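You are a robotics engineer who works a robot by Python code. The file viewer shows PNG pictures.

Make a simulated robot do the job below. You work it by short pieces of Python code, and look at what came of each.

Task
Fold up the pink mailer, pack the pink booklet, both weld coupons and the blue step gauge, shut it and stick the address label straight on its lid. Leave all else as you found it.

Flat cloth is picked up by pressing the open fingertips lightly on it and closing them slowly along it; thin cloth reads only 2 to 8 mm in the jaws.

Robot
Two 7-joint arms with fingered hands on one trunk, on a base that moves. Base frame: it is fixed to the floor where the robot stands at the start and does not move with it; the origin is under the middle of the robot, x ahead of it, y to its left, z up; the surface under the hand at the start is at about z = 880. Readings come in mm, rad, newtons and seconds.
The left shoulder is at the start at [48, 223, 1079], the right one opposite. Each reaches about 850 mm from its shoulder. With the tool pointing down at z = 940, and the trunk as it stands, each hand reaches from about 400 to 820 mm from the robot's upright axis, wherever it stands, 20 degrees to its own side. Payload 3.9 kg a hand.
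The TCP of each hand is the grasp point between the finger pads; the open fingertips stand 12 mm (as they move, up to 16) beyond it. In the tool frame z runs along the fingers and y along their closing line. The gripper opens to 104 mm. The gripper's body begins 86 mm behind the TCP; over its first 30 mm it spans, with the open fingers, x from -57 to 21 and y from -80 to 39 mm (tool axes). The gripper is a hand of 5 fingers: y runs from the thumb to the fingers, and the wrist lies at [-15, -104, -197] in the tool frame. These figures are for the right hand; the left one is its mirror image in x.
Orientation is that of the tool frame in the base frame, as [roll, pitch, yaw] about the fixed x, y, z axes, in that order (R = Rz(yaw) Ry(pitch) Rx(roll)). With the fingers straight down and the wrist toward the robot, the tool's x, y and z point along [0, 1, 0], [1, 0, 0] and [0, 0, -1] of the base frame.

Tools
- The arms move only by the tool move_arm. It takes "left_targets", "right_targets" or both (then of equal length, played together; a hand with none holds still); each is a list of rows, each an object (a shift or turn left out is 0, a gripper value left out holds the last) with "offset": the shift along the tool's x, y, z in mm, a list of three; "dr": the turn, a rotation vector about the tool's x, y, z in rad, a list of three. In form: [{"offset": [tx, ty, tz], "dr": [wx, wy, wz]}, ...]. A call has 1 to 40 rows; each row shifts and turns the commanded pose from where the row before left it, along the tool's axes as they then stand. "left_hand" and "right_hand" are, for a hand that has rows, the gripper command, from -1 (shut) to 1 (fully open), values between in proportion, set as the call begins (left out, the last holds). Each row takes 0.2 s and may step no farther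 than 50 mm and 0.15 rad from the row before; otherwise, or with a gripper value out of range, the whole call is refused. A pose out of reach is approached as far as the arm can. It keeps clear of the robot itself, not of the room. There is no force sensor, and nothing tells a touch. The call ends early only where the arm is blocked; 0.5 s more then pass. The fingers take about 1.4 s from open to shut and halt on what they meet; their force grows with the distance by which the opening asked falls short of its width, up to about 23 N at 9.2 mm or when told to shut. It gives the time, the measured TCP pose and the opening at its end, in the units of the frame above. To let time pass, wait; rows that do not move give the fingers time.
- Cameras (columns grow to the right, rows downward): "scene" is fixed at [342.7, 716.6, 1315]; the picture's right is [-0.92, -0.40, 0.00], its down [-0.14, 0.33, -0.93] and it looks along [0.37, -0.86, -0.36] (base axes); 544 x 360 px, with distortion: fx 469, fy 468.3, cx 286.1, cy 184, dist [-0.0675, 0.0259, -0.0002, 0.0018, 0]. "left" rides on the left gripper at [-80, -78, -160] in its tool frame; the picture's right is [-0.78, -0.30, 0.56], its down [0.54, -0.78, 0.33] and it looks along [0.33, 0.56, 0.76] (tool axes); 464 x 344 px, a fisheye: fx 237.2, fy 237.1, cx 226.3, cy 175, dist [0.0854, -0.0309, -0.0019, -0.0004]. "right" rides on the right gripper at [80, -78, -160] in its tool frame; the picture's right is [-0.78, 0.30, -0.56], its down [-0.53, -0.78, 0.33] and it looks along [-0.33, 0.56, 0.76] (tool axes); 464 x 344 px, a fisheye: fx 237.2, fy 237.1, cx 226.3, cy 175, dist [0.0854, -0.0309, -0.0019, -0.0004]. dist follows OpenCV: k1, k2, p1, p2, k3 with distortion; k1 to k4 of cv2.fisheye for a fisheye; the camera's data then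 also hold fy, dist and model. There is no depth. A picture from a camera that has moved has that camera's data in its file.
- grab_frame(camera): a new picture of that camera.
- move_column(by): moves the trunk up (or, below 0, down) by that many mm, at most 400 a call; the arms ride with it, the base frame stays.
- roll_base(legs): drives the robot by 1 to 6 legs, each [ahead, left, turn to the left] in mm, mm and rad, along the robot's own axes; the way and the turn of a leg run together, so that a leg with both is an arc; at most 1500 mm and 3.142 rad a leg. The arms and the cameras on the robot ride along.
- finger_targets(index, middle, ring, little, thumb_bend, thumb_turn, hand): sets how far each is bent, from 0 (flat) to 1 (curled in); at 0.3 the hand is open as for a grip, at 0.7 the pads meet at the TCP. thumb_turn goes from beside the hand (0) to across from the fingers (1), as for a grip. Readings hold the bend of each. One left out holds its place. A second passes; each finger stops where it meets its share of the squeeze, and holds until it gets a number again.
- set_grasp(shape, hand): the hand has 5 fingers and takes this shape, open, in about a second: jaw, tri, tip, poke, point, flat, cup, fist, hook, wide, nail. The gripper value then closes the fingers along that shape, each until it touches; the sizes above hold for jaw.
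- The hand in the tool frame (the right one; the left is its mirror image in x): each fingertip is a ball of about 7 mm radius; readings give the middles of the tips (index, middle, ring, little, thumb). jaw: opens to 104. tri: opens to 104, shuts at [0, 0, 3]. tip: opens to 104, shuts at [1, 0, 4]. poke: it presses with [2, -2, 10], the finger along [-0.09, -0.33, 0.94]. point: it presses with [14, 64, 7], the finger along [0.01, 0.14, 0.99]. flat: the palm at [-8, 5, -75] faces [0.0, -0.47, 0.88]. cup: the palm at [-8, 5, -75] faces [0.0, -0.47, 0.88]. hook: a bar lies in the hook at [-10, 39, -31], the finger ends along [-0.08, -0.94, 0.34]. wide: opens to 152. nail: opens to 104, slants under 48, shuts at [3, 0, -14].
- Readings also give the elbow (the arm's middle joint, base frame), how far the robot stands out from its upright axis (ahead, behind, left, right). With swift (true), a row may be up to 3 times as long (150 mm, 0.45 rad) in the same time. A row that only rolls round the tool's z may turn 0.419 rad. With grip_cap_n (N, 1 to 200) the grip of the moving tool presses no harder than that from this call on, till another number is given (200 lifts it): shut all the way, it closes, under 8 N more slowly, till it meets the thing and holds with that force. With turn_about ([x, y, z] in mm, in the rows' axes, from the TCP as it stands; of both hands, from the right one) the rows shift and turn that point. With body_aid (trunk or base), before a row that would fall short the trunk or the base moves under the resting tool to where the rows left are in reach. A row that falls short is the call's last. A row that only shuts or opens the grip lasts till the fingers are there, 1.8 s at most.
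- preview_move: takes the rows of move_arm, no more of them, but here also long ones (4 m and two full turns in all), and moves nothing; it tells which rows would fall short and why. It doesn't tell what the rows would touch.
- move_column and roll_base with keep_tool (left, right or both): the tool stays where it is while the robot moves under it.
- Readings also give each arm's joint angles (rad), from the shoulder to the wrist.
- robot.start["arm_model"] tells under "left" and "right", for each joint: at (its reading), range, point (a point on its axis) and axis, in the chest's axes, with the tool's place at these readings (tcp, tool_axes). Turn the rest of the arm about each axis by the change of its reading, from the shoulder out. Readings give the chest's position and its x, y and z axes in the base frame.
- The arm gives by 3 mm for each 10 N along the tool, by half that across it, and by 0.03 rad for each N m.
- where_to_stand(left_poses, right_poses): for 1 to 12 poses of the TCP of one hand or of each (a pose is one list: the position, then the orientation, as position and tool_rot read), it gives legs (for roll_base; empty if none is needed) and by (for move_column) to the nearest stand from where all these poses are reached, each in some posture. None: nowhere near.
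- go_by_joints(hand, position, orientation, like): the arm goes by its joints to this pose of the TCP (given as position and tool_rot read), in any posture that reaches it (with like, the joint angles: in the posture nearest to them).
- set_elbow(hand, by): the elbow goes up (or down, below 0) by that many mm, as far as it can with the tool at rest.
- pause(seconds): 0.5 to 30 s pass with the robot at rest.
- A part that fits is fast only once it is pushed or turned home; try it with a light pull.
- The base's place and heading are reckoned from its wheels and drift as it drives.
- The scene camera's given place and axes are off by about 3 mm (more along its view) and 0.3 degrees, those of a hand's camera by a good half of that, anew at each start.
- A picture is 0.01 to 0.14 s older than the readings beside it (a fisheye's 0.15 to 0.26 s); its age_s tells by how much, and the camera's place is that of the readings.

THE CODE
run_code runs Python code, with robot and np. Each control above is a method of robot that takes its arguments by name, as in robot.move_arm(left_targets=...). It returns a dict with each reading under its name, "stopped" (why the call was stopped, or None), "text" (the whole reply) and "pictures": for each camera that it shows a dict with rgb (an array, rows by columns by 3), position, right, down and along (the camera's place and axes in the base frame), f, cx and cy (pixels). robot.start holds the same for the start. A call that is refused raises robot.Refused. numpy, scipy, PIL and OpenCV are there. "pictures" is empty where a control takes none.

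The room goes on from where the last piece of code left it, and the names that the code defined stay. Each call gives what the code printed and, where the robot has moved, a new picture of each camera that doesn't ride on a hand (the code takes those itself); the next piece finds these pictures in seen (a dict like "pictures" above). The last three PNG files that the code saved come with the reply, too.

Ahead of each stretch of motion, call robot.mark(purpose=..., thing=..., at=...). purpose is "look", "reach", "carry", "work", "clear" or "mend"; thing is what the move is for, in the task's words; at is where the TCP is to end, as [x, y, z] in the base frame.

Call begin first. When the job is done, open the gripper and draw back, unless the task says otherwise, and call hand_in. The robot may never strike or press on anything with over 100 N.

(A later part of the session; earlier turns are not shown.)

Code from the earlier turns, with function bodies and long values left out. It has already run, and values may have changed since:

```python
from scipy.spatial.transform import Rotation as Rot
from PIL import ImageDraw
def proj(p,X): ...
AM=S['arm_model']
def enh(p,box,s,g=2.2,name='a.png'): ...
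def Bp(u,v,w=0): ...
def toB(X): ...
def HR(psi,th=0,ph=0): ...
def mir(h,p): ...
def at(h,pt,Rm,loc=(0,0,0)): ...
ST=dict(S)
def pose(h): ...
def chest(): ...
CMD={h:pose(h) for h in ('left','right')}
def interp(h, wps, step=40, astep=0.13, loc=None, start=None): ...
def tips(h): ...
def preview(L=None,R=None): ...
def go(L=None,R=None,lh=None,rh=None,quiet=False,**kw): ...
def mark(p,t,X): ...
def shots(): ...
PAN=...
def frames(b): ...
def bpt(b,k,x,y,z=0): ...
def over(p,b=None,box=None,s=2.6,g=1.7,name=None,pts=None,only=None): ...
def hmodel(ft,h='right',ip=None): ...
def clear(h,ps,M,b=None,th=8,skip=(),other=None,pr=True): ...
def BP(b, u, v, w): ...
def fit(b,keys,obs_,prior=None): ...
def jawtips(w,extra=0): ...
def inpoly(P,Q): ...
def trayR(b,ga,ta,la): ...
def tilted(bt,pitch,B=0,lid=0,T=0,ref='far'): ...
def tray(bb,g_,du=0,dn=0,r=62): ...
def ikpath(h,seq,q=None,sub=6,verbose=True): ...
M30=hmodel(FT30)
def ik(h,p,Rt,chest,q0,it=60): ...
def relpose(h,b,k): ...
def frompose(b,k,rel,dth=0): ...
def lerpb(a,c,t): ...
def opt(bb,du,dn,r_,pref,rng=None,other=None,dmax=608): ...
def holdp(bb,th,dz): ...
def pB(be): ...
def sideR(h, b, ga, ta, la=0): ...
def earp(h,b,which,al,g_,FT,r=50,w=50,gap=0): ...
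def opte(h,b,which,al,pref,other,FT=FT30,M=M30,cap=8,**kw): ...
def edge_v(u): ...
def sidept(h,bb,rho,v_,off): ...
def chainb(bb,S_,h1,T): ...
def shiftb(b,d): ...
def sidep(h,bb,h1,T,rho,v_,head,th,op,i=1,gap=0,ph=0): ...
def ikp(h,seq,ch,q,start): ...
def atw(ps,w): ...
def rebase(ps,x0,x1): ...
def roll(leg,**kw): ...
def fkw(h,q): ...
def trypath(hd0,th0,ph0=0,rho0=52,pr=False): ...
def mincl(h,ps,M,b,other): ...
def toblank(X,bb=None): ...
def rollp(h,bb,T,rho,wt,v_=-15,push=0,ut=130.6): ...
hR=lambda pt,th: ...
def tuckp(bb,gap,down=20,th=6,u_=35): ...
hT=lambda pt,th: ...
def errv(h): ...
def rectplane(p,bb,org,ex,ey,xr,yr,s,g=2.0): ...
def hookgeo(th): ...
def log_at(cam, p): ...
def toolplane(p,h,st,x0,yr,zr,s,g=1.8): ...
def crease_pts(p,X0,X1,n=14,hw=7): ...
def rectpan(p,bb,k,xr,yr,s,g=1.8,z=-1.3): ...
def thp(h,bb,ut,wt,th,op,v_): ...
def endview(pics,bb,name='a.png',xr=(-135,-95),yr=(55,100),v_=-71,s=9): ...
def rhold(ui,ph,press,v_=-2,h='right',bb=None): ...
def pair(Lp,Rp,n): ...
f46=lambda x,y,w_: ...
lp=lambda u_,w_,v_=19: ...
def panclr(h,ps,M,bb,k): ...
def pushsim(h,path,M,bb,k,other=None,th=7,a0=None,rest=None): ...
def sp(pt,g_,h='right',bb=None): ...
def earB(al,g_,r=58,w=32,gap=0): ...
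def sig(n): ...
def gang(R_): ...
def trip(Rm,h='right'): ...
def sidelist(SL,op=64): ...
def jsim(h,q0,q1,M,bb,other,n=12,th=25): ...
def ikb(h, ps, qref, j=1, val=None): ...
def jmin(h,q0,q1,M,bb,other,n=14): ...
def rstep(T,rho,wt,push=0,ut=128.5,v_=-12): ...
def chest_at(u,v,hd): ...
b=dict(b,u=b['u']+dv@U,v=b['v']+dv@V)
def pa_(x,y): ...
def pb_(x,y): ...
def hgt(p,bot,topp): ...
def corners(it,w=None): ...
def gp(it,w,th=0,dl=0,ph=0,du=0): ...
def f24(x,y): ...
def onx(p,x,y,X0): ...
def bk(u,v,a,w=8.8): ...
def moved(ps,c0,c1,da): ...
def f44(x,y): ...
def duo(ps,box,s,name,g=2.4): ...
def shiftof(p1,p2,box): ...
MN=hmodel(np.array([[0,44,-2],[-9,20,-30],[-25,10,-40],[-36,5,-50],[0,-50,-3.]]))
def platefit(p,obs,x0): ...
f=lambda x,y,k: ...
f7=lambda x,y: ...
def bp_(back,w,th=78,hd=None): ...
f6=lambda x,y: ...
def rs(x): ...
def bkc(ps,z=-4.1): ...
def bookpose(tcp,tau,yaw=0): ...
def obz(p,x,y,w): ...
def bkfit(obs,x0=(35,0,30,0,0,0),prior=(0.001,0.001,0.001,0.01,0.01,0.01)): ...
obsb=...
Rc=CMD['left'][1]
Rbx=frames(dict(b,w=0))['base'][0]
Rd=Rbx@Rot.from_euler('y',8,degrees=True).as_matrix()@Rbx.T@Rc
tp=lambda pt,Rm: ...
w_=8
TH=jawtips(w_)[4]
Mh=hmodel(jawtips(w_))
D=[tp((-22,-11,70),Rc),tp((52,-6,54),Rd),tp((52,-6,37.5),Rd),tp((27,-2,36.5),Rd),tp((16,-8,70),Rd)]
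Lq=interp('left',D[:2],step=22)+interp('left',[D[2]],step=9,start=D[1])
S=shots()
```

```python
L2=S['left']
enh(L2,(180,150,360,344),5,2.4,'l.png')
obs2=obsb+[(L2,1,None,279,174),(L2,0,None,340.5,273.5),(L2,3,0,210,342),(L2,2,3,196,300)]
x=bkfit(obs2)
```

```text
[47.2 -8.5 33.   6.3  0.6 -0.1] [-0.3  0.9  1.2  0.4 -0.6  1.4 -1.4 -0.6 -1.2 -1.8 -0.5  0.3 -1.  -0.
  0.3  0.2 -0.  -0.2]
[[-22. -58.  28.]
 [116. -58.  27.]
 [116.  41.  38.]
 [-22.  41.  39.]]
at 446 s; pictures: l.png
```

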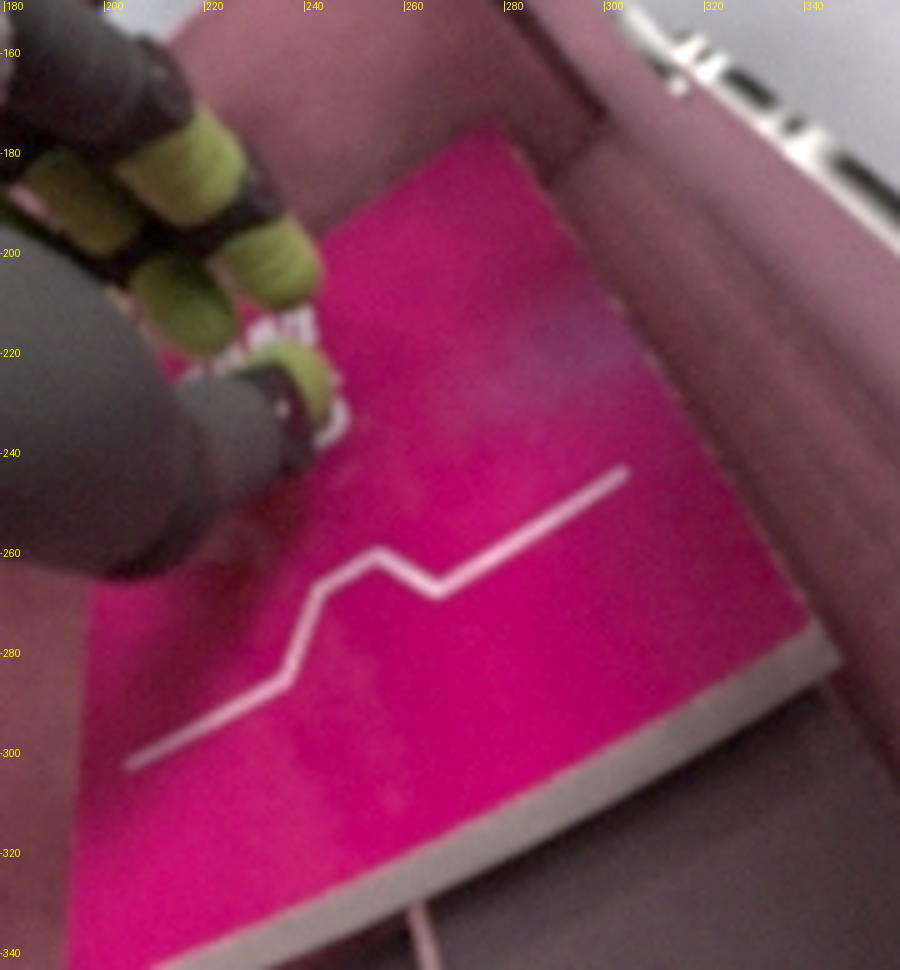

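```python
D[2]=tp((51,-6,35.5),Rd); D[3]=tp((25,0,35),Rd)
Lq=[D[2]]+interp('left',[D[3]],step=7,start=D[2])
r=go(Lq,None)
S=shots()
over(S['scene'],b,box=(320,140,430,220),name='s.png',s=9,only=['iR','F','B'])
over(S['left'],b,name='l.png',s=2,only=['base'])
print(toblank(tips('left')).round(1))
```

```text
left tcp [11.8 16.8 48.2] err [ 4.1 -2.4  3.5] rot err 0.006 w 9.0 q [ 1.23  0.24 -0.74  1.11  1.91 -1.34 -1.21] elb [-343. -163.   68.]
[[ 48.2 -12.   50. ]
 [ 50.1   4.5  51.6]
 [ 50.8  20.3  57.5]
 [ 47.6  34.1  70. ]
 [ 31.   -3.6  41.8]]
at 448 s; pictures: scene, s.png, l.png
```

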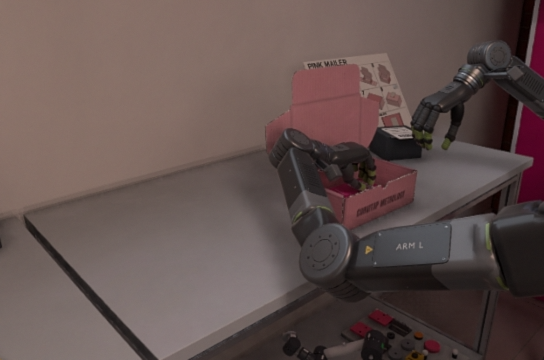

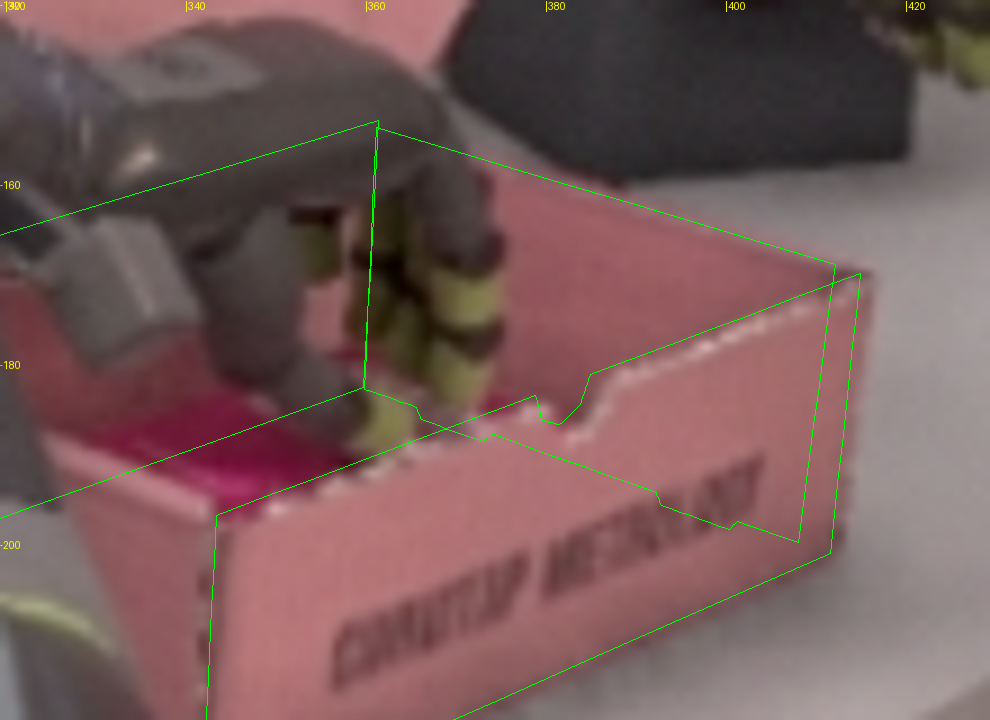

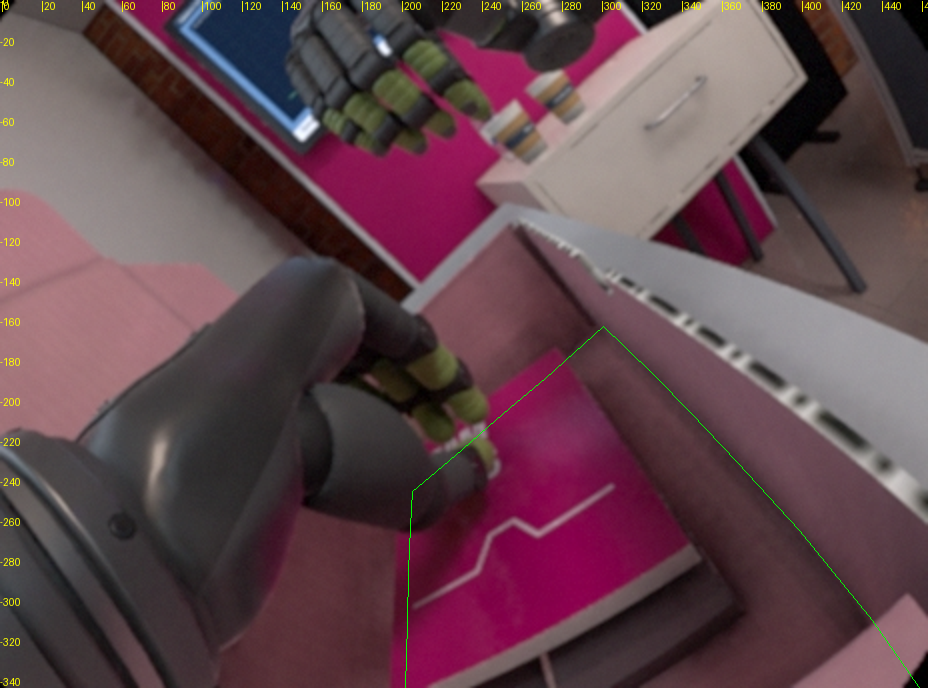

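```python
def flapP(h,bb,ga,lead,r=50,yl=110,back=0,side=0):
    s=1 if h=='right' else -1; k='dR' if s>0 else 'dL'
    Rf=frames(dict(bb,**{k:bb[k]+lead}))[k][0]; g=np.radians(ga)
    z=-s*Rf[:,0]*np.cos(g)-Rf[:,1]*np.sin(g); y=-Rf[:,2]; Rm=np.stack([np.cross(y,z),y,z],1)
    return (bpt(bb,k,s*(111+r),157.6+yl,-1.3)-z*(back+3)+y*side,Rm)
def tuckP(bb,th,x=20,r=50,back=0,psi=0):
    Rm=HR(bb['yaw']+psi,th); return (bpt(bb,'T',x,309.6+r,-1.3)-Rm[:,2]*(back+3),Rm)
def tb(ps): return toblank(toB(ps[0][None]))[0].round()
def wr(h,ps):
    sh=chest()[0]+chest()[1]@np.array(AM[h]['point'][1]); W_=ps[0]+ps[1]@mir(h,[-15,-104,-197]); return toblank(toB(W_[None]))[0].round(),round(np.linalg.norm(W_-sh))
Mj3=hmodel(jawtips(3)); Mj40=hmodel(jawtips(40))
print([ (n,np.round(x[:3])) for n,x in zip(*MN) if n[0]=='t' and n!='th'])
for T_,th in [(0,20),(25,34),(50,48),(75,62),(100,76)]:
    bb=dict(b,T=T_); ps=tuckP(bb,th); print(T_,tb(ps),wr('right',ps),clear('right',ps,Mj3,bb,6))
print()
for d_,al,ga,lead in [(0,0,45,20),(30,0,45,5),(60,0,45,-12),(100,0,45,-30),(100,20,52,-30),(100,42,60,-30),(100,50,62,-30),(100,55,65,-30)]:
    bb=dict(b,T=70,dR=d_,dL=d_,lid=al); gr=45-(al*0.4)*0
    ps=flapP('right',bb,45-al*0.35,lead); pl=flapP('left',bb,45-al*0.35,lead)
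    print(d_,al,tb(ps),wr('right',ps),clear('right',ps,Mj3,bb,8,other=(pl,Mj3)))
```

```text
[('t0', array([ 0., 44., -2.])), ('t1', array([ -9.,  20., -30.])), ('t2', array([-25.,  10., -40.])), ('t3', array([-36.,   5., -50.])), ('tt', array([  0., -50.,  -3.]))]
0 [ 20.  84. 286.] (array([ 35., -81., 436.]), 528) ['T/t3 -3', 'T/tt -1']
25 [ 20.  62. 282.] (array([  35., -134.,  387.]), 464) ['T/tt -1', 'T/t3 -0']
50 [ 20.  44. 270.] (array([  35., -172.,  324.]), 411) ['T/tt -0', 'T/t1 -0']
75 [ 20.  32. 250.] (array([  35., -190.,  251.]), 379) ['T/th -1', 'T/t1 -0']
100 [ 20.  30. 228.] (array([  35., -186.,  175.]), 381) ['T/th -5', 'T/t1 -1']

0 0 [163.  79. 194.] (array([268., -70., 322.]), 462) ['dR/t2 -3', 'dR/t1 -3']
30 0 [157.  54. 194.] (array([ 220., -118.,  322.]), 414) ['dR/t1 -1', 'dR/tt -0']
60 0 [139.  34. 194.] (array([ 162., -147.,  322.]), 392) ['dR/t0 -1', 'dR/tt -0']
100 0 [104.  27. 194.] (array([  58., -149.,  322.]), 420) ['dR/th -5', 'dR/t0 -4']
100 20 [104.  -8. 169.] (array([  63., -224.,  207.]), 333) ['dR/th -6', 'dR/t0 -4']
100 42 [104. -35. 130.] (array([  68., -243.,   58.]), 345) ['eFR/t3 8', 'dR/th -5', 'dR/t0 -3', 'oR/t3 1', 'oR/f3 4', 'sR/t3 1', 'sR/f3 4']
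100 50 [105. -40. 113.] (array([  69., -232.,    5.]), 378) ['F/th 2', 'eFR/t3 -2', 'eFR/f3 4', 'dR/th -5', 'dR/t0 -3', 'oR/t3 -5', 'oR/f3 1', 'sR/f2 0', 'sR/t2 1', 'iR/t2 3', 'iR/t3 5']
100 55 [105. -42. 103.] (array([  70., -221.,  -27.]), 403) ['F/th -11', 'eFR/t3 -3', 'eFR/t2 -1', 'dR/th -5', 'dR/t0 -3', 'oR/t3 -5', 'oR/f2 -5', 'sR/t2 -8', 'sR/f2 -3', 'iR/t2 -3', 'iR/th 5', 'table/wrist -9', 'table/palm -5']
at 448 s; pictures: none, as the robot has not moved
```

```python
def seqflap(al_end=45,r=50,yl=110):
    out=[]
    for d_,al,ab,lead in [(0,-1.5,40,22),(33,0,38,8),(66,2,35,-7),(99,5,32,-22),(99,20,25,-22),(99,al_end,14,-22)]:
        bb=dict(b,T=70,dR=d_,dL=d_,lid=al)
        out.append((bb,flapP('left',bb,ab+al,lead,r,yl),flapP('right',bb,ab+al,lead,r,yl)))
    return out
for al_end in (42,48):
  for bb,pl,ps in seqflap(al_end):
    print(bb['dR'],bb['lid'],tb(ps),wr('right',ps),clear('right',ps,Mj3,bb,12,other=(pl,Mj3)))
q=ikpath('right',[('tuck0',tuckP(b,20,back=35)),('tuck1',tuckP(dict(b,T=100),76))]+[(str(bb['dR']),ps) for bb,pl,ps in seqflap()])
q=ikpath('left',[('up',D[4])]+[(str(bb['dR']),pl) for bb,pl,ps in seqflap()])
```

```text
0 -1.5 [163.  82. 193.] (array([276., -73., 308.]), 457) ['dR/t2 -5', 'dR/t1 -3']
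33 0 [155.  51. 193.] (array([ 211., -135.,  303.]), 392) ['dR/t2 -1', 'dR/t1 -1']
66 2 [134.  28. 192.] (array([ 130., -172.,  291.]), 366) ['dR/t0 -1', 'dR/tt -0']
99 5 [105.  17. 188.] (array([  41., -177.,  278.]), 392) ['dR/th -3', 'dR/t0 -2', 'hand/wrist -12']
99 20 [105.  -8. 169.] (array([  37., -212.,  232.]), 358) ['dR/th -3', 'dR/t0 -3', 'hand/wrist -19']
99 42 [105. -35. 131.] (array([  31., -245.,  150.]), 337) ['eFR/t3 11', 'dR/t0 -3', 'dR/th -1', 'oR/t3 6', 'oR/f3 10', 'sR/t3 5', 'sR/f3 9', 'iR/t3 11', 'hand/wrist -32', 'hand/cam 10']
0 -1.5 [163.  82. 193.] (array([276., -73., 308.]), 457) ['dR/t2 -5', 'dR/t1 -3']
33 0 [155.  51. 193.] (array([ 211., -135.,  303.]), 392) ['dR/t2 -1', 'dR/t1 -1']
66 2 [134.  28. 192.] (array([ 130., -172.,  291.]), 366) ['dR/t0 -1', 'dR/tt -0']
99 5 [105.  17. 188.] (array([  41., -177.,  278.]), 392) ['dR/th -3', 'dR/t0 -2', 'hand/wrist -12']
99 20 [105.  -8. 169.] (array([  37., -212.,  232.]), 358) ['dR/th -3', 'dR/t0 -3', 'hand/wrist -19']
99 48 [105. -39. 119.] (array([  27., -248.,  137.]), 339) ['F/f3 12', 'T/th 6', 'eFR/t3 1', 'eFR/f3 6', 'dR/t0 -3', 'dR/th -1', 'oR/t3 -4', 'oR/f3 1', 'sR/t3 -4', 'sR/f3 1', 'iR/t3 6', 'iR/t2 7', 'hand/wrist -40', 'hand/cam 2']
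tuck0 err 0 0 [ 2.17  0.24 -1.42  1.25  1.07 -1.45  1.02] elb [ 222. -237.  350.] wr [ -3. -72. 469.]
tuck1 err 0 0 [ 1.34  0.38 -1.27  1.98 -0.63 -1.42  1.33] elb [ 268. -236.   97.] wr [ -16. -164.  174.]
0 err 0 0 [ 1.33  0.7  -0.65  1.66  1.   -1.26  1.39] elb [ 358. -293.  123.] wr [239. -85. 308.]
33 err 0 0 [ 1.41  0.74 -0.85  1.93  0.69 -1.45  1.95] elb [ 368. -297.  142.] wr [ 166. -138.  303.]
66 err 0 0 [ 1.47  0.59 -0.99  2.03  0.43 -1.83  2.3 ] elb [ 330. -261.  149.] wr [  80. -163.  291.]
99 err 78 78 [ 1.31  0.21 -0.87  1.94 -0.13 -2.01  2.21] elb [ 219. -219.   91.] wr [ -10. -159.  279.]
99 err 0 0 [ 0.82 -0.18 -0.53  2.06 -0.88 -1.81  1.68] elb [  86. -290.  -34.] wr [ -17. -189.  232.]
99 err 0 0 [ 0.52 -0.13 -0.64  2.14 -1.12 -1.54  1.89] elb [  90. -371.  -92.] wr [ -30. -223.  143.]
up err 0 0 [ 1.25  0.26 -0.69  1.16  1.9  -1.37 -1.14] elb [-348. -159.   78.] wr [-188.   73.  188.]
0 err 0 0 [ 1.39  0.7  -0.75  1.61  1.05 -1.19  1.39] elb [-483. -187.  138.] wr [-308.   -8.  308.]
33 err 0 0 [ 1.44  0.73 -0.89  1.9   0.72 -1.41  1.94] elb [-490. -188.  149.] wr [-252.  -79.  303.]
66 err 0 0 [ 1.47  0.57 -0.99  2.01  0.43 -1.79  2.28] elb [-442. -163.  149.] wr [-177. -127.  291.]
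99 err 60 60 [ 1.27  0.17 -0.83  1.92 -0.18 -2.01  2.14] elb [-317. -156.   80.] wr [ -89. -146.  279.]
99 err 0 0 [ 0.83 -0.18 -0.54  2.05 -0.85 -1.81  1.69] elb [-219. -251.  -33.] wr [ -90. -179.  232.]
99 err 0 0 [ 0.53 -0.13 -0.65  2.13 -1.08 -1.53  1.9 ] elb [-244. -327.  -90.] wr [ -87. -214.  144.]
at 448 s; pictures: none, as the robot has not moved
```

```python
def flapP(h,bb,ga,lead,r=50,yl=110,back=0,side=0,roll=0):
    s=1 if h=='right' else -1; k='dR' if s>0 else 'dL'
    Rf=frames(bb)[k][0]; g=np.radians(ga)
    z=-s*Rf[:,0]*np.cos(g)-Rf[:,1]*np.sin(g); y=-Rf[:,2]; Rm=np.stack([np.cross(y,z),y,z],1)
    Rm=Rm@Rot.from_euler('x',-lead,degrees=True).as_matrix()@Rot.from_euler('z',s*roll,degrees=True).as_matrix()
    return (bpt(bb,k,s*(111+r),157.6+yl,-1.3)-Rm[:,2]*(back+3)+Rm[:,1]*side,Rm)
def seqflap(al_end=44,r=52,yl=112,roll=0,ab0=35,lag=27):
    out=[]
    for d_,al,ab,lead in [(0,-1.5,ab0,15),(33,0,ab0-2,0),(66,2,ab0-5,-15),(98,5,ab0-8,-lag),(98,20,ab0-12,-lag),(98,al_end,16,-lag)]:
        bb=dict(b,T=70,dR=d_,dL=d_,lid=al)
        out.append((bb,flapP('left',bb,ab+al,lead,r,yl,roll=roll),flapP('right',bb,ab+al,lead,r,yl,roll=roll)))
    return out
for roll in (0,15,-15):
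  print('roll',roll)
  for bb,pl,ps in seqflap(roll=roll):
    print(bb['dR'],bb['lid'],tb(ps),wr('right',ps),clear('right',ps,Mj3,bb,14,other=(pl,Mj3)))
q=ikpath('right',[('tuck0',tuckP(b,20,back=35)),('tuck1',tuckP(dict(b,T=100),76))]+[(str(bb['dR']),ps) for bb,pl,ps in seqflap()])
```

```text
roll 0
0 -1.5 [165.  82. 195.] (array([310., -67., 277.]), 461) ['dR/tt -1', 'dR/t0 0']
33 0 [157.  50. 195.] (array([ 246., -132.,  290.]), 393) ['dR/tt -0', 'dR/t1 0']
66 2 [135.  26. 193.] (array([ 168., -173.,  289.]), 357) ['dR/th -2', 'dR/t1 -1']
98 5 [106.  15. 190.] (array([  75., -188.,  278.]), 367) ['dR/th -4', 'dR/t1 -2']
98 20 [106. -11. 170.] (array([  79., -220.,  244.]), 332) ['dR/th -4', 'dR/t1 -2']
98 44 [106. -39. 127.] (array([  86., -256.,  175.]), 295) ['F/f3 10', 'T/th 6', 'eFR/f3 2', 'eFR/t3 2', 'dR/th -4', 'dR/t1 -2', 'oR/f3 -3', 'oR/t3 -0', 'sR/t3 -4', 'sR/f3 -4', 'iR/t3 -2', 'iR/f3 4']
roll 15
0 -1.5 [165.  82. 195.] (array([295., -67., 299.]), 463) ['dR/t2 -6', 'dR/t1 -3']
33 0 [157.  50. 195.] (array([ 233., -124.,  313.]), 406) ['dR/t2 -6', 'dR/t1 -3']
66 2 [135.  26. 193.] (array([ 162., -161.,  312.]), 376) ['dR/t2 -6', 'dR/t1 -4']
98 5 [106.  15. 190.] (array([  77., -176.,  302.]), 383) ['dR/t2 -5', 'dR/th -5']
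98 20 [106. -11. 170.] (array([  81., -209.,  269.]), 344) ['dR/th -5', 'dR/t1 -4']
98 44 [106. -39. 127.] (array([  89., -249.,  201.]), 299) ['F/f3 0', 'F/t3 12', 'T/th 1', 'eFR/f3 -1', 'eFR/t3 9', 'dR/th -5', 'dR/t1 -4', 'oR/f3 -4', 'oR/f2 6', 'sR/f3 -6', 'sR/t3 0', 'iR/f3 -4', 'iR/t3 0']
roll -15
0 -1.5 [165.  82. 195.] (array([326., -61., 256.]), 467) ['dR/t0 -2', 'dR/tt -1']
33 0 [157.  50. 195.] (array([ 262., -133.,  268.]), 388) ['dR/t0 -2', 'dR/tt -1']
66 2 [135.  26. 193.] (array([ 180., -181.,  265.]), 342) ['dR/t0 -2', 'dR/th -2']
98 5 [106.  15. 190.] (array([  80., -198.,  253.]), 352) ['dR/th -5', 'dR/t0 -3']
98 20 [106. -11. 170.] (array([  83., -228.,  218.]), 321) ['dR/th -5', 'dR/t0 -3']
98 44 [106. -39. 127.] (array([  89., -261.,  148.]), 293) ['T/th 13', 'eFR/t3 6', 'eFR/f3 10', 'dR/th -5', 'dR/t0 -3', 'oR/t3 0', 'oR/f3 5', 'sR/t3 -0', 'sR/f3 6', 'iR/t3 8', 'iR/t2 12']
tuck0 err 0 0 [ 2.17  0.24 -1.42  1.25  1.07 -1.45  1.02] elb [ 222. -237.  350.] wr [ -3. -72. 469.]
tuck1 err 0 0 [ 1.34  0.38 -1.27  1.98 -0.63 -1.42  1.33] elb [ 268. -236.   97.] wr [ -16. -164.  174.]
0 err 0 0 [ 1.21  0.73 -0.56  1.64  1.15 -1.02  1.12] elb [ 366. -312.   99.] wr [273. -84. 277.]
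33 err 0 0 [ 1.26  0.76 -0.67  1.93  0.76 -1.29  1.79] elb [ 372. -314.  110.] wr [ 201. -139.  290.]
66 err 0 0 [ 1.29  0.6  -0.74  2.07  0.45 -1.71  2.23] elb [ 332. -276.  103.] wr [ 118. -170.  289.]
98 err 0 0 [ 1.02 -0.04 -0.48  2.03 -0.43 -1.99  1.97] elb [ 139. -249.    9.] wr [  24. -171.  278.]
98 err 0 0 [ 0.79 -0.2  -0.4   2.16 -0.65 -1.82  1.82] elb [  82. -295.  -39.] wr [  23. -203.  244.]
98 err 0 0 [ 0.53 -0.12 -0.48  2.3  -0.69 -1.59  1.97] elb [  97. -367.  -90.] wr [  24. -240.  175.]
at 448 s; pictures: none, as the robot has not moved
```

```python
print(ST['trunk travel left (down, up)'],ST['stands out'])
def ikseq(h,seq,ch,q=None,start=None):
    q=np.array(ST[h+'_joint angles']) if q is None else q; last=start or seq[0][1]
    for n,ps in seq:
        for p_ in interp(h,[ps],step=40,astep=0.2,start=last): q,err,mg,pts=ik(h,*p_,ch,q,it=40)
        last=ps; print(' ',n,'err',round(err),q.round(2),'elb',toB(pts[3]).round(),'wr',toB(pts[5]).round())
sq=[('tuck0',tuckP(b,20,back=35)),('tuck1',tuckP(dict(b,T=100),76))]+[(str(bb['dR']),ps) for bb,pl,ps in seqflap(roll=-10)]
for dv,dz in [(0,0),(-100,0),(0,100),(-80,60)]:
    ch=chest_at(-97+dv*0.117,-537+dv,-6.7); ch=(ch[0]+[0,0,dz],ch[1]); print(dv,dz); ikseq('right',sq,ch)
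```

```text
[-202.0, 189.0] [652.0, 414.0, 365.0, 553.0]
0 0
  tuck0 err 0 [ 2.14  0.23 -1.36  1.25  1.03 -1.48  1.  ] elb [ 221. -233.  342.] wr [ -3. -72. 469.]
  tuck1 err 0 [ 1.14  0.3  -1.05  1.98 -0.72 -1.29  1.16] elb [ 242. -251.   41.] wr [ -16. -164.  174.]
  0 err 0 [ 1.17  0.74 -0.54  1.62  1.24 -0.91  0.9 ] elb [ 369. -318.   92.] wr [284. -82. 262.]
  33 err 0 [ 1.18  0.78 -0.62  1.95  0.74 -1.17  1.63] elb [ 375. -324.   97.] wr [ 211. -143.  275.]
  66 err 0 [ 1.17  0.57 -0.65  2.11  0.34 -1.63  2.02] elb [ 325. -284.   73.] wr [ 124. -176.  273.]
  98 err 0 [ 0.89 -0.16 -0.39  2.07 -0.61 -1.79  1.69] elb [  97. -272.  -18.] wr [  25. -178.  261.]
  98 err 0 [ 0.75 -0.15 -0.44  2.19 -0.66 -1.71  1.74] elb [  98. -306.  -51.] wr [  24. -209.  227.]
  98 err 0 [ 0.49 -0.06 -0.51  2.31 -0.72 -1.48  1.9 ] elb [ 115. -381.  -98.] wr [  26. -244.  157.]
-100 0
  tuck0 err 0 [ 2.07 -0.06 -1.2   0.56  0.9  -1.25  0.62] elb [ 117. -311.  326.] wr [ -3. -72. 469.]
  tuck1 err 0 [ 1.27  0.26 -1.07  1.59 -0.71 -1.07  1.37] elb [ 220. -328.   77.] wr [ -16. -164.  174.]
  0 err 0 [ 1.4   0.54 -0.67  1.08  1.4  -0.83  0.55] elb [ 307. -355.  133.] wr [284. -82. 262.]
  33 err 0 [ 1.35  0.63 -0.76  1.51  0.78 -0.98  1.45] elb [ 328. -376.  121.] wr [ 211. -143.  275.]
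  66 err 0 [ 1.22  0.42 -0.61  1.71  0.27 -1.39  1.85] elb [ 272. -353.   76.] wr [ 124. -176.  273.]
  98 err 0 [ 1.07 -0.04 -0.42  1.69 -0.42 -1.61  1.9 ] elb [ 129. -338.   25.] wr [  25. -178.  261.]
  98 err 0 [ 0.93 -0.05 -0.41  1.83 -0.5  -1.55  1.92] elb [ 123. -366.  -13.] wr [  24. -209.  227.]
  98 err 0 [ 0.69 -0.02 -0.44  1.96 -0.6  -1.34  2.02] elb [ 124. -424.  -66.] wr [  26. -244.  157.]
0 100
  tuck0 err 0 [ 1.95  0.31 -1.39  1.49  0.87 -1.46  1.16] elb [ 248. -219.  383.] wr [ -3. -72. 469.]
  tuck1 err 0 [ 0.85  0.28 -1.01  1.9  -1.02 -1.12  1.3 ] elb [ 229. -307.   68.] wr [ -16. -164.  174.]
  0 err 0 [ 0.99  0.8  -0.63  1.63  1.25 -0.67  0.82] elb [ 376. -352.  159.] wr [284. -82. 262.]
  33 err 0 [ 0.84  0.7  -0.49  1.97  0.55 -1.03  1.54] elb [ 354. -360.  119.] wr [ 211. -143.  275.]
  66 err 0 [ 0.7   0.31 -0.38  2.14  0.01 -1.46  1.71] elb [ 244. -340.   48.] wr [ 124. -176.  273.]
  98 err 0 [ 0.62 -0.08 -0.45  2.08 -0.63 -1.57  1.85] elb [ 115. -342.   22.] wr [  25. -178.  261.]
  98 err 0 [ 0.47 -0.05 -0.49  2.17 -0.7  -1.46  1.93] elb [ 118. -386.   -1.] wr [  24. -209.  227.]
  98 err 0 [ 0.21 -0.01 -0.5   2.19 -0.83 -1.16  2.12] elb [ 123. -467.  -24.] wr [  26. -244.  157.]
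-80 60
  tuck0 err 0 [ 1.94  0.12 -1.26  0.97  0.83 -1.32  0.85] elb [ 177. -283.  347.] wr [ -3. -72. 469.]
  tuck1 err 0 [ 1.1   0.26 -1.05  1.64 -0.87 -1.06  1.41] elb [ 220. -334.   88.] wr [ -16. -164.  174.]
  0 err 0 [ 1.26  0.62 -0.71  1.23  1.42 -0.72  0.58] elb [ 329. -363.  158.] wr [284. -82. 262.]
  33 err 0 [ 1.16  0.65 -0.69  1.63  0.68 -0.93  1.49] elb [ 336. -381.  136.] wr [ 211. -143.  275.]
  66 err 0 [ 0.98  0.35 -0.49  1.82  0.13 -1.37  1.77] elb [ 253. -362.   71.] wr [ 124. -176.  273.]
  98 err 0 [ 0.88 -0.05 -0.42  1.79 -0.5  -1.54  1.92] elb [ 125. -355.   36.] wr [  25. -178.  261.]
  98 err 0 [ 0.74 -0.04 -0.43  1.9  -0.57 -1.46  1.96] elb [ 123. -390.    4.] wr [  24. -209.  227.]
  98 err 0 [ 0.51 -0.02 -0.45  1.99 -0.69 -1.22  2.09] elb [ 122. -456.  -37.] wr [  26. -244.  157.]
at 448 s; pictures: none, as the robot has not moved
```

```python
def chk(Lp,Rp,ML,MR,bb,th=15):
    n=max(len(Lp),len(Rp)); Lp=Lp+[Lp[-1]]*(n-len(Lp)); Rp=Rp+[Rp[-1]]*(n-len(Rp))
    for i,(l,r_) in enumerate(zip(Lp,Rp)):
        B_=bb[i] if isinstance(bb,list) else bb
        print(i,tb(l),clear('left',l,ML,B_,th,other=(r_,MR)),'|',tb(r_),clear('right',r_,MR,B_,th))
def sl(Ra,Rb,t): return Ra@Rot.from_rotvec(t*Rot.from_matrix(Ra.T@Rb).as_rotvec()).as_matrix()
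def P_(pt,Rm): return (Bp(*BP(b,*pt)),Rm)
Mj44=hmodel(jawtips(44))
FL0=flapP('left',b,34,15,50,114,back=48,roll=-10); TK0=tuckP(b,20,back=42)
Rl=CMD['left'][1]; Rr=CMD['right'][1]
Lp=interp('left',[(CMD['left'][0]+[0,0,16],Rl,16),P_((10,-14,100),Rl),P_((-90,-5,170),sl(Rl,FL0[1],.35)),P_((-180,35,215),sl(Rl,FL0[1],.85)),FL0],step=42)
Rp=interp('right',[P_((110,-60,250),sl(Rr,TK0[1],.35)),P_((50,20,330),sl(Rr,TK0[1],.85)),TK0],step=36)
chk(Lp,Rp,Mj44,Mj44,b,22); preview(Lp,Rp)
```

```text
0 [33. -2. 61.] ['lid/wrist 21', 'lid/palm 21', 'dL/wrist 7'] | [137. -94. 168.] []
1 [21. -8. 80.] ['dL/wrist 13'] | [128. -83. 196.] []
2 [ 10. -14. 100.] ['dL/wrist 20'] | [119. -71. 223.] []
3 [-10. -12. 114.] [] | [110. -60. 250.] []
4 [-30. -10. 128.] [] | [ 98. -44. 266.] []
5 [-50.  -9. 142.] [] | [ 86. -28. 282.] []
6 [-70.  -7. 156.] [] | [ 74. -12. 298.] []
7 [-90.  -5. 170.] [] | [ 62.   4. 314.] []
8 [-103.    1.  176.] ['lid/f3 20', 'dL/f3 16'] | [ 50.  20. 330.] []
9 [-116.    6.  183.] ['lid/t3 21', 'dL/f3 11', 'dL/t3 16'] | [ 35.  45. 328.] ['T/t1 20', 'T/t0 21']
10 [-129.   12.  189.] ['dL/f3 7', 'dL/t3 11'] | [ 20.  70. 326.] ['T/t1 20', 'T/t0 20']
11 [-141.   18.  196.] ['dL/f3 4', 'dL/t3 7'] | [ 20.  70. 326.] ['T/t1 20', 'T/t0 20']
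12 [-154.   24.  202.] ['dL/f3 4', 'dL/t3 4'] | [ 20.  70. 326.] ['T/t1 20', 'T/t0 20']
13 [-167.   29.  209.] ['dL/f2 6', 'dL/t2 6'] | [ 20.  70. 326.] ['T/t1 20', 'T/t0 20']
14 [-180.   35.  215.] ['dL/t2 7', 'dL/t1 11'] | [ 20.  70. 326.] ['T/t1 20', 'T/t0 20']
15 [-191.   53.  219.] ['dL/t1 10', 'dL/t0 17'] | [ 20.  70. 326.] ['T/t1 20', 'T/t0 20']
16 [-202.   70.  223.] [] | [ 20.  70. 326.] ['T/t1 20', 'T/t0 20']
17 rows: every row is in reach
left fingertips at the last pose, as now bent (base frame): [[761.0, -98.0, 1108.0], [768.0, -90.0, 1094.0], [775.0, -80.0, 1084.0], [784.0, -63.0, 1079.0], [745.0, -88.0, 1099.0]]
right fingertips at the last pose, as now bent (base frame): [[682.0, -292.0, 1210.0], [675.0, -307.0, 1210.0], [667.0, -323.0, 1214.0], [658.0, -335.0, 1226.0], [637.0, -277.0, 1194.0]]
at 448 s; pictures: scene
```

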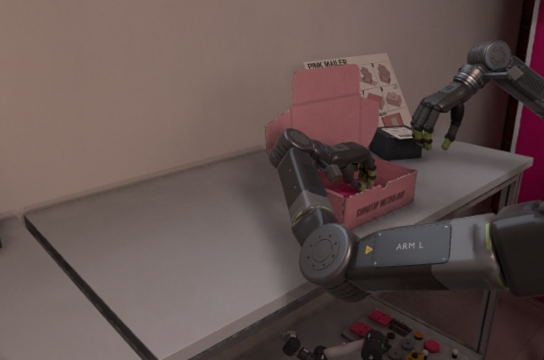

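```python
Lp=interp('left',[(CMD['left'][0]+[0,0,16],Rl,16),P_((10,-20,105),Rl),P_((-100,-25,175),sl(Rl,FL0[1],.35)),P_((-200,20,220),sl(Rl,FL0[1],.85),60),FL0],step=42)
Rp=interp('right',[P_((110,-60,250),sl(Rr,TK0[1],.35)),P_((50,20,330),sl(Rr,TK0[1],.85)),TK0],step=30)
chk(Lp,Rp,hmodel(jawtips(9)),Mj44,b,16)
mark('reach','mailer tuck flap and left dust flap',TK0[0])
r=go(Lp[:4],Rp[:4],rh=44/52-1)
Sa=shots()
r=go(Lp[4:],Rp[4:],lh=44/52-1)
S=shots()
over(Sa['left'],b,name='l0.png',s=2,only=['base'])
over(S['right'],b,name='r.png',s=2)
over(S['left'],b,name='l.png',s=2)
```

```text
Traceback (most recent call last):
  File "code249", line 1, in <module>
    Lp=interp('left',[(CMD['left'][0]+[0,0,16],Rl,16),P_((10,-20,105),Rl),P_((-100,-25,175),sl(Rl,FL0[1],.35)),P_((-200,20,220),sl(Rl,FL0[1],.85),60),FL0],step=42)
                                                                                                               ~~^^^^^^^^^^^^^^^^^^^^^^^^^^^^^^^^^^^^
TypeError: P_() takes 2 positional arguments but 3 were given
at 448 s; pictures: none, as the robot has not moved
```

```python
Lp=interp('left',[(CMD['left'][0]+[0,0,16],Rl,16),P_((10,-20,105),Rl),P_((-100,-25,175),sl(Rl,FL0[1],.35)),P_((-200,20,220),sl(Rl,FL0[1],.85)),FL0],step=42)
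Rp=interp('right',[P_((110,-60,250),sl(Rr,TK0[1],.35)),P_((50,20,330),sl(Rr,TK0[1],.85)),TK0],step=30)
chk(Lp,Rp,Mj44,Mj44,b,16)
m=min(mincl('left',l,Mj44,b,None) for l in Lp[4:]); print(m)
if m>8:
    mark('reach','mailer tuck flap and left dust flap',TK0[0])
    r=go(Lp[:4],Rp[:4],rh=44/52-1)
    Sa=shots()
    r=go(Lp[4:],Rp[4:],lh=44/52-1)
    S=shots()
    over(Sa['left'],b,name='l0.png',s=2,only=['base'])
    over(S['right'],b,name='r.png',s=2)
    over(S['left'],b,name='l.png',s=2)
```

```text
0 [33. -2. 61.] ['dL/wrist 7'] | [139. -96. 163.] []
1 [ 21. -11.  83.] [] | [132. -87. 185.] []
2 [ 10. -20. 105.] [] | [124. -78. 206.] []
3 [-12. -21. 119.] [] | [117. -69. 228.] []
4 [-34. -22. 133.] [] | [110. -60. 250.] []
5 [-56. -23. 147.] [] | [ 98. -44. 266.] []
6 [-78. -24. 161.] [] | [ 86. -28. 282.] []
7 [-100.  -25.  175.] [] | [ 74. -12. 298.] []
8 [-114.  -19.  181.] [] | [ 62.   4. 314.] []
9 [-129.  -12.  188.] [] | [ 50.  20. 330.] []
10 [-143.   -6.  194.] [] | [ 35.  45. 328.] []
11 [-157.    1.  201.] [] | [ 20.  70. 326.] []
12 [-171.    7.  207.] [] | [ 20.  70. 326.] []
13 [-186.   14.  214.] [] | [ 20.  70. 326.] []
14 [-200.   20.  220.] [] | [ 20.  70. 326.] []
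15 [-201.   45.  222.] [] | [ 20.  70. 326.] []
16 [-202.   70.  223.] [] | [ 20.  70. 326.] []
20.0
left tcp [-37.7   6.1 117.2] err [ 1.6 -0.7 -1.8] rot err 0.003 w 7.4 q [ 1.24  0.38 -0.65  1.32  1.94 -1.33 -0.95] elb [-389. -169.   78.]
right tcp [ 84.4 -60.  227.8] err [ 2.4 -1.2 -0.4] rot err 0.007 w 41.5 q [ 1.68  0.77 -0.86  1.83  1.57 -1.43  0.18] elb [ 373. -296.  212.]
left tcp [-213.2  122.8  221.7] err [ 1.3 -0.9 -1.6] rot err 0.002 w 42.3 q [ 1.32  0.87 -0.72  1.58  1.46 -0.84  0.83] elb [-530. -226.  140.]
right tcp [  6.6  92.9 326.1] err [1.5 0.7 0.4] rot err 0.005 w 41.5 q [ 2.03  0.21 -1.17  1.26  0.88 -1.58  0.93] elb [ 216. -222.  320.]
at 453 s; pictures: scene, l0.png, r.png, l.png
```

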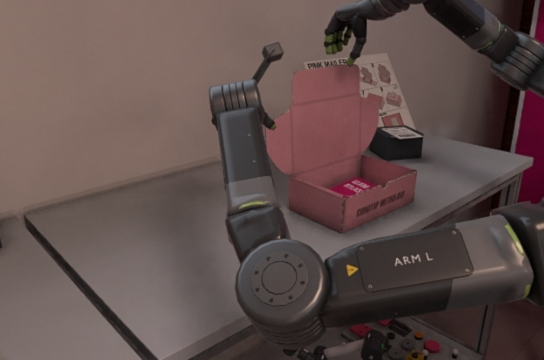

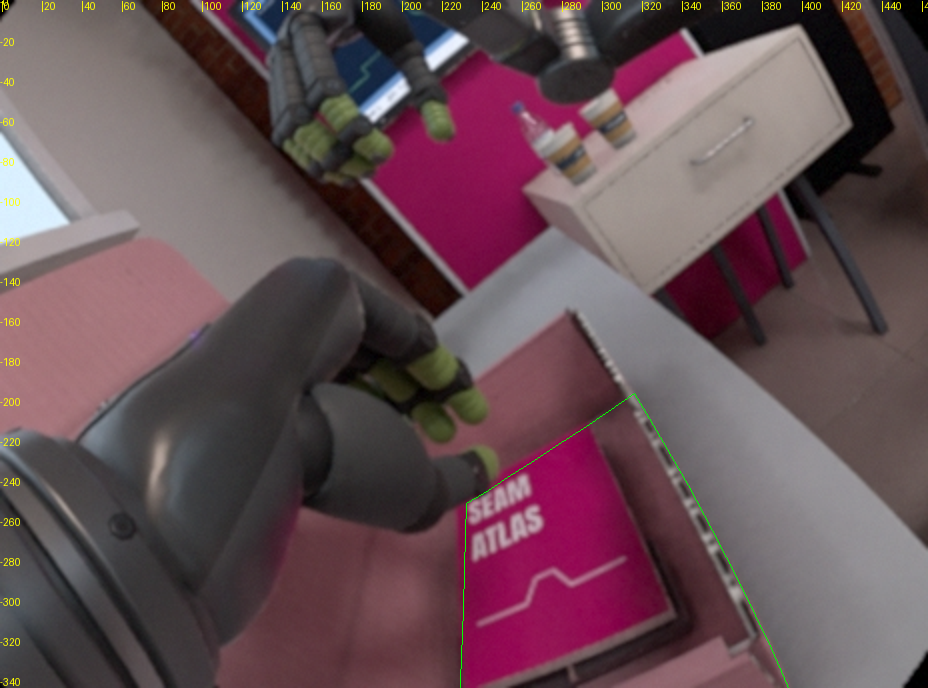

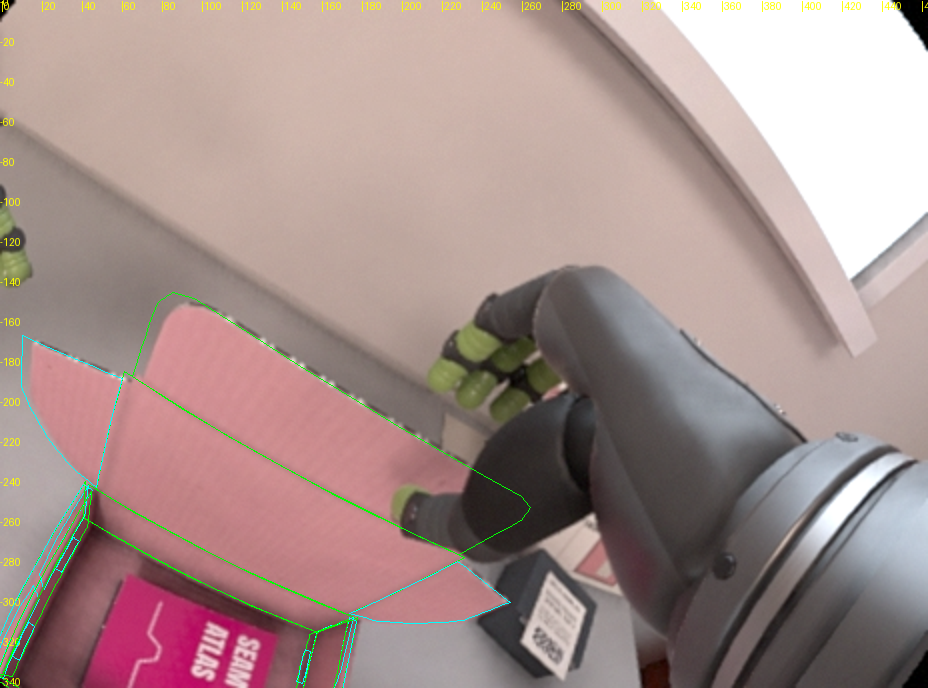

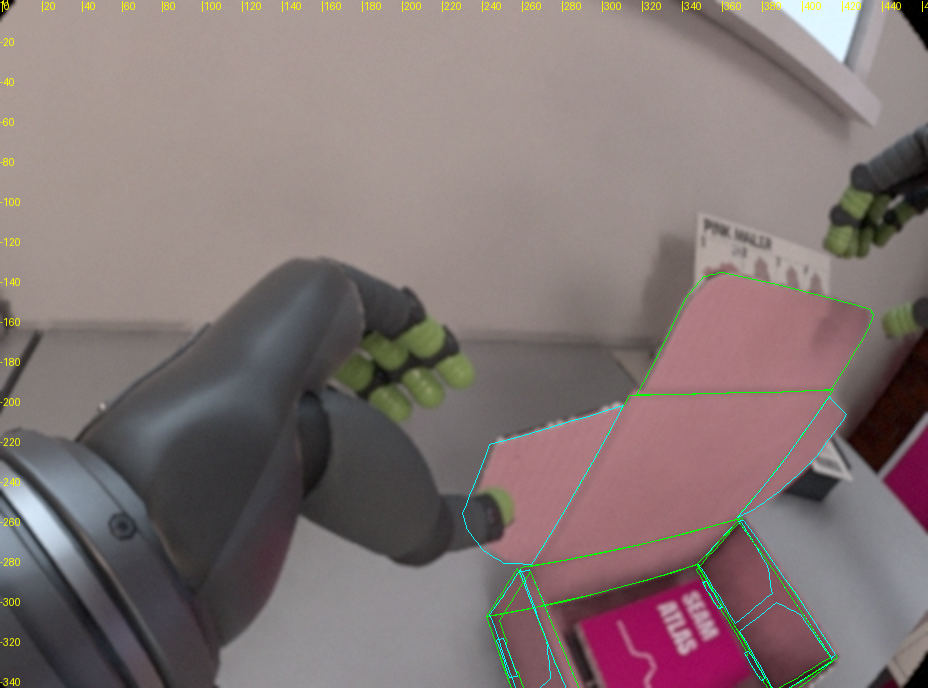

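```python
def rp2(p,bb,xr=(-195,195),yr=(150,395),s=2.6):
    im=rectpan(p,bb,'lid',xr,yr,s,z=0); d=ImageDraw.Draw(im)
    for k in ('T','dL','dR'):
        pl=[((x-xr[0])*s,(yr[1]-y)*s) for x,y in PAN[k][2]]
        for c in pl: d.ellipse([c[0]-2,c[1]-2,c[0]+2,c[1]+2],fill=(0,255,255))
    return im
rp2(S['scene'],b).save('s.png'); rp2(S['left'],b).save('l.png'); rp2(S['right'],b).save('r.png')
```

```text
at 453 s; pictures: s.png, l.png, r.png
```

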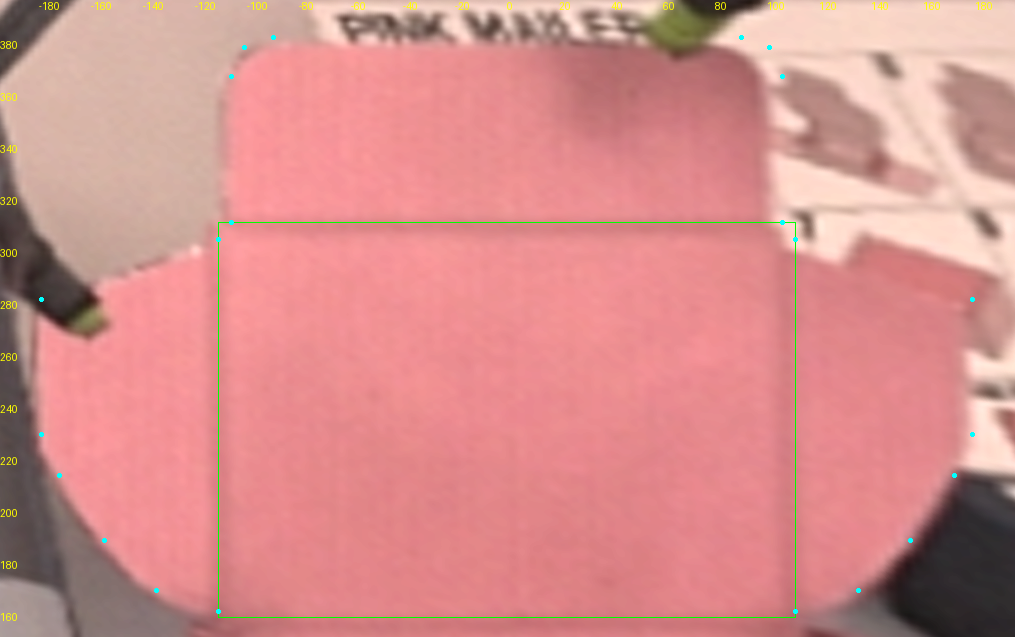

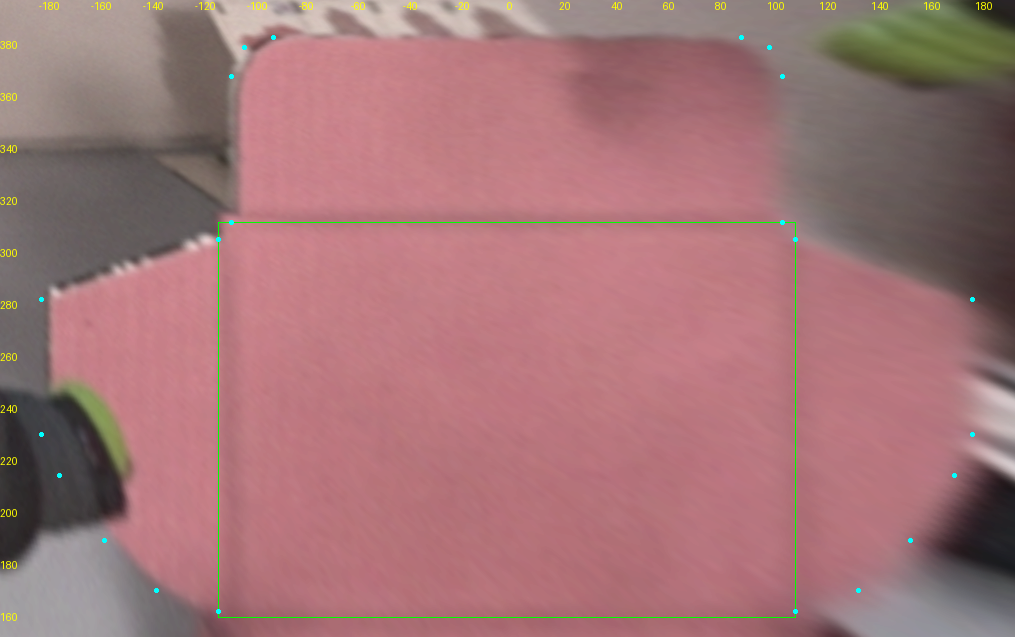

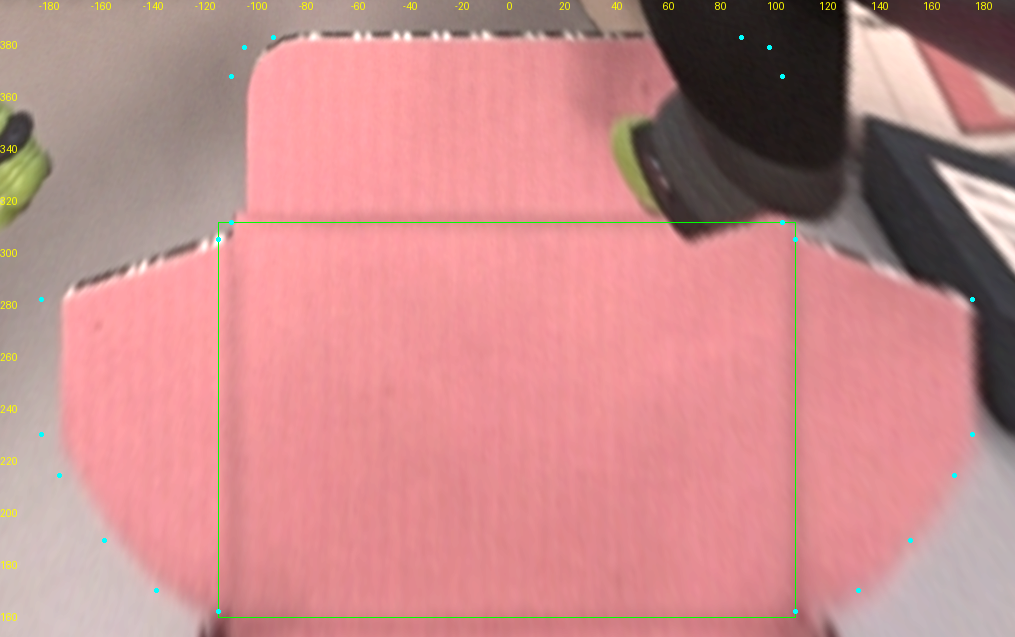

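```python
def px_of(p,bb,X,Y,xr=(-195,195),yr=(150,395),s=2.6): return proj(p,bpt(bb,'lid',xr[0]+X/s,yr[1]-Y/s,0))[0]
b_old=dict(b)
PAN['lid']=('B',PAN['lid'][1],[(-108,157.6),(-108,309.6),(108,309.6),(108,157.6)])
PAN['T']=('lid',PAN['T'][1],[(-103,309.6),(-103,365.6),(-98,376),(-87,380),(87,380),(98,376),(103,365.6),(103,309.6)])
PAN['dL']=('lid',((-108,0),(0,1)),[(-108,160),(-132,168),(-152,187),(-169,212),(-176,228),(-176,280),(-108,303)])
PAN['dR']=('lid',((108,0),(0,-1)),[(108,160),(132,168),(152,187),(169,212),(176,228),(176,280),(108,303)])
ob=[]
for c,lst in {'right':[((-176,280),(64,297)),((176,280),(973,308)),((-108,309.6),(235,218)),((-108,159),(237,612)),((108,159),(795,612))],
              'left':[((-176,280),(50,298)),((-108,309.6),(228,217)),((-108,159),(230,612)),((176,280),(975,303))],
              'scene':[((-108,309.6),(223,228)),((108,309.6),(783,230)),((-108,159),(223,620)),((108,159),(785,620))]}.items():
    for (x,y),(X,Y) in lst: ob.append((S[c],'lid',x,y,*px_of(S[c],b_old,X,Y)))
b1=fit(b,['u','v','yaw','lid','w'],ob)
b2=fit(b,['u','v','yaw','lid'],ob[:9])
over(S['scene'],b1,box=(250,50,430,240),name='s.png',s=5)
over(S['left'],b1,box=(220,120,440,344),name='l.png',s=4.2)
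over(Sa['left'],b1,box=(210,140,420,344),name='l0.png',s=4.5,only=['F','sR','iR','sL','iL','B'])
```

```text
{'u': -21.8, 'v': 26.6, 'yaw': -8.4, 'lid': -1.8, 'w': 0.1} res [[-0.2, -1.1], [0.4, -0.7], [0.4, 0.3], [-0.2, -0.6], [-0.7, 0.2], [0.9, -0.2], [-1.4, 1.7], [-0.3, -0.2], [-0.7, 0.2], [0.7, -0.4], [1.0, -0.6], [0.9, -0.7], [0.9, -0.4]]
{'u': -22.3, 'v': 25.5, 'yaw': -8.3, 'lid': -1.8} res [[-1.2, -1.8], [1.3, -0.4], [-0.3, -0.3], [-0.7, -0.6], [-0.3, 0.4], [1.7, -0.9], [0.0, 0.8], [0.5, -0.2], [0.4, -0.4]]
at 453 s; pictures: s.png, l.png, l0.png
```

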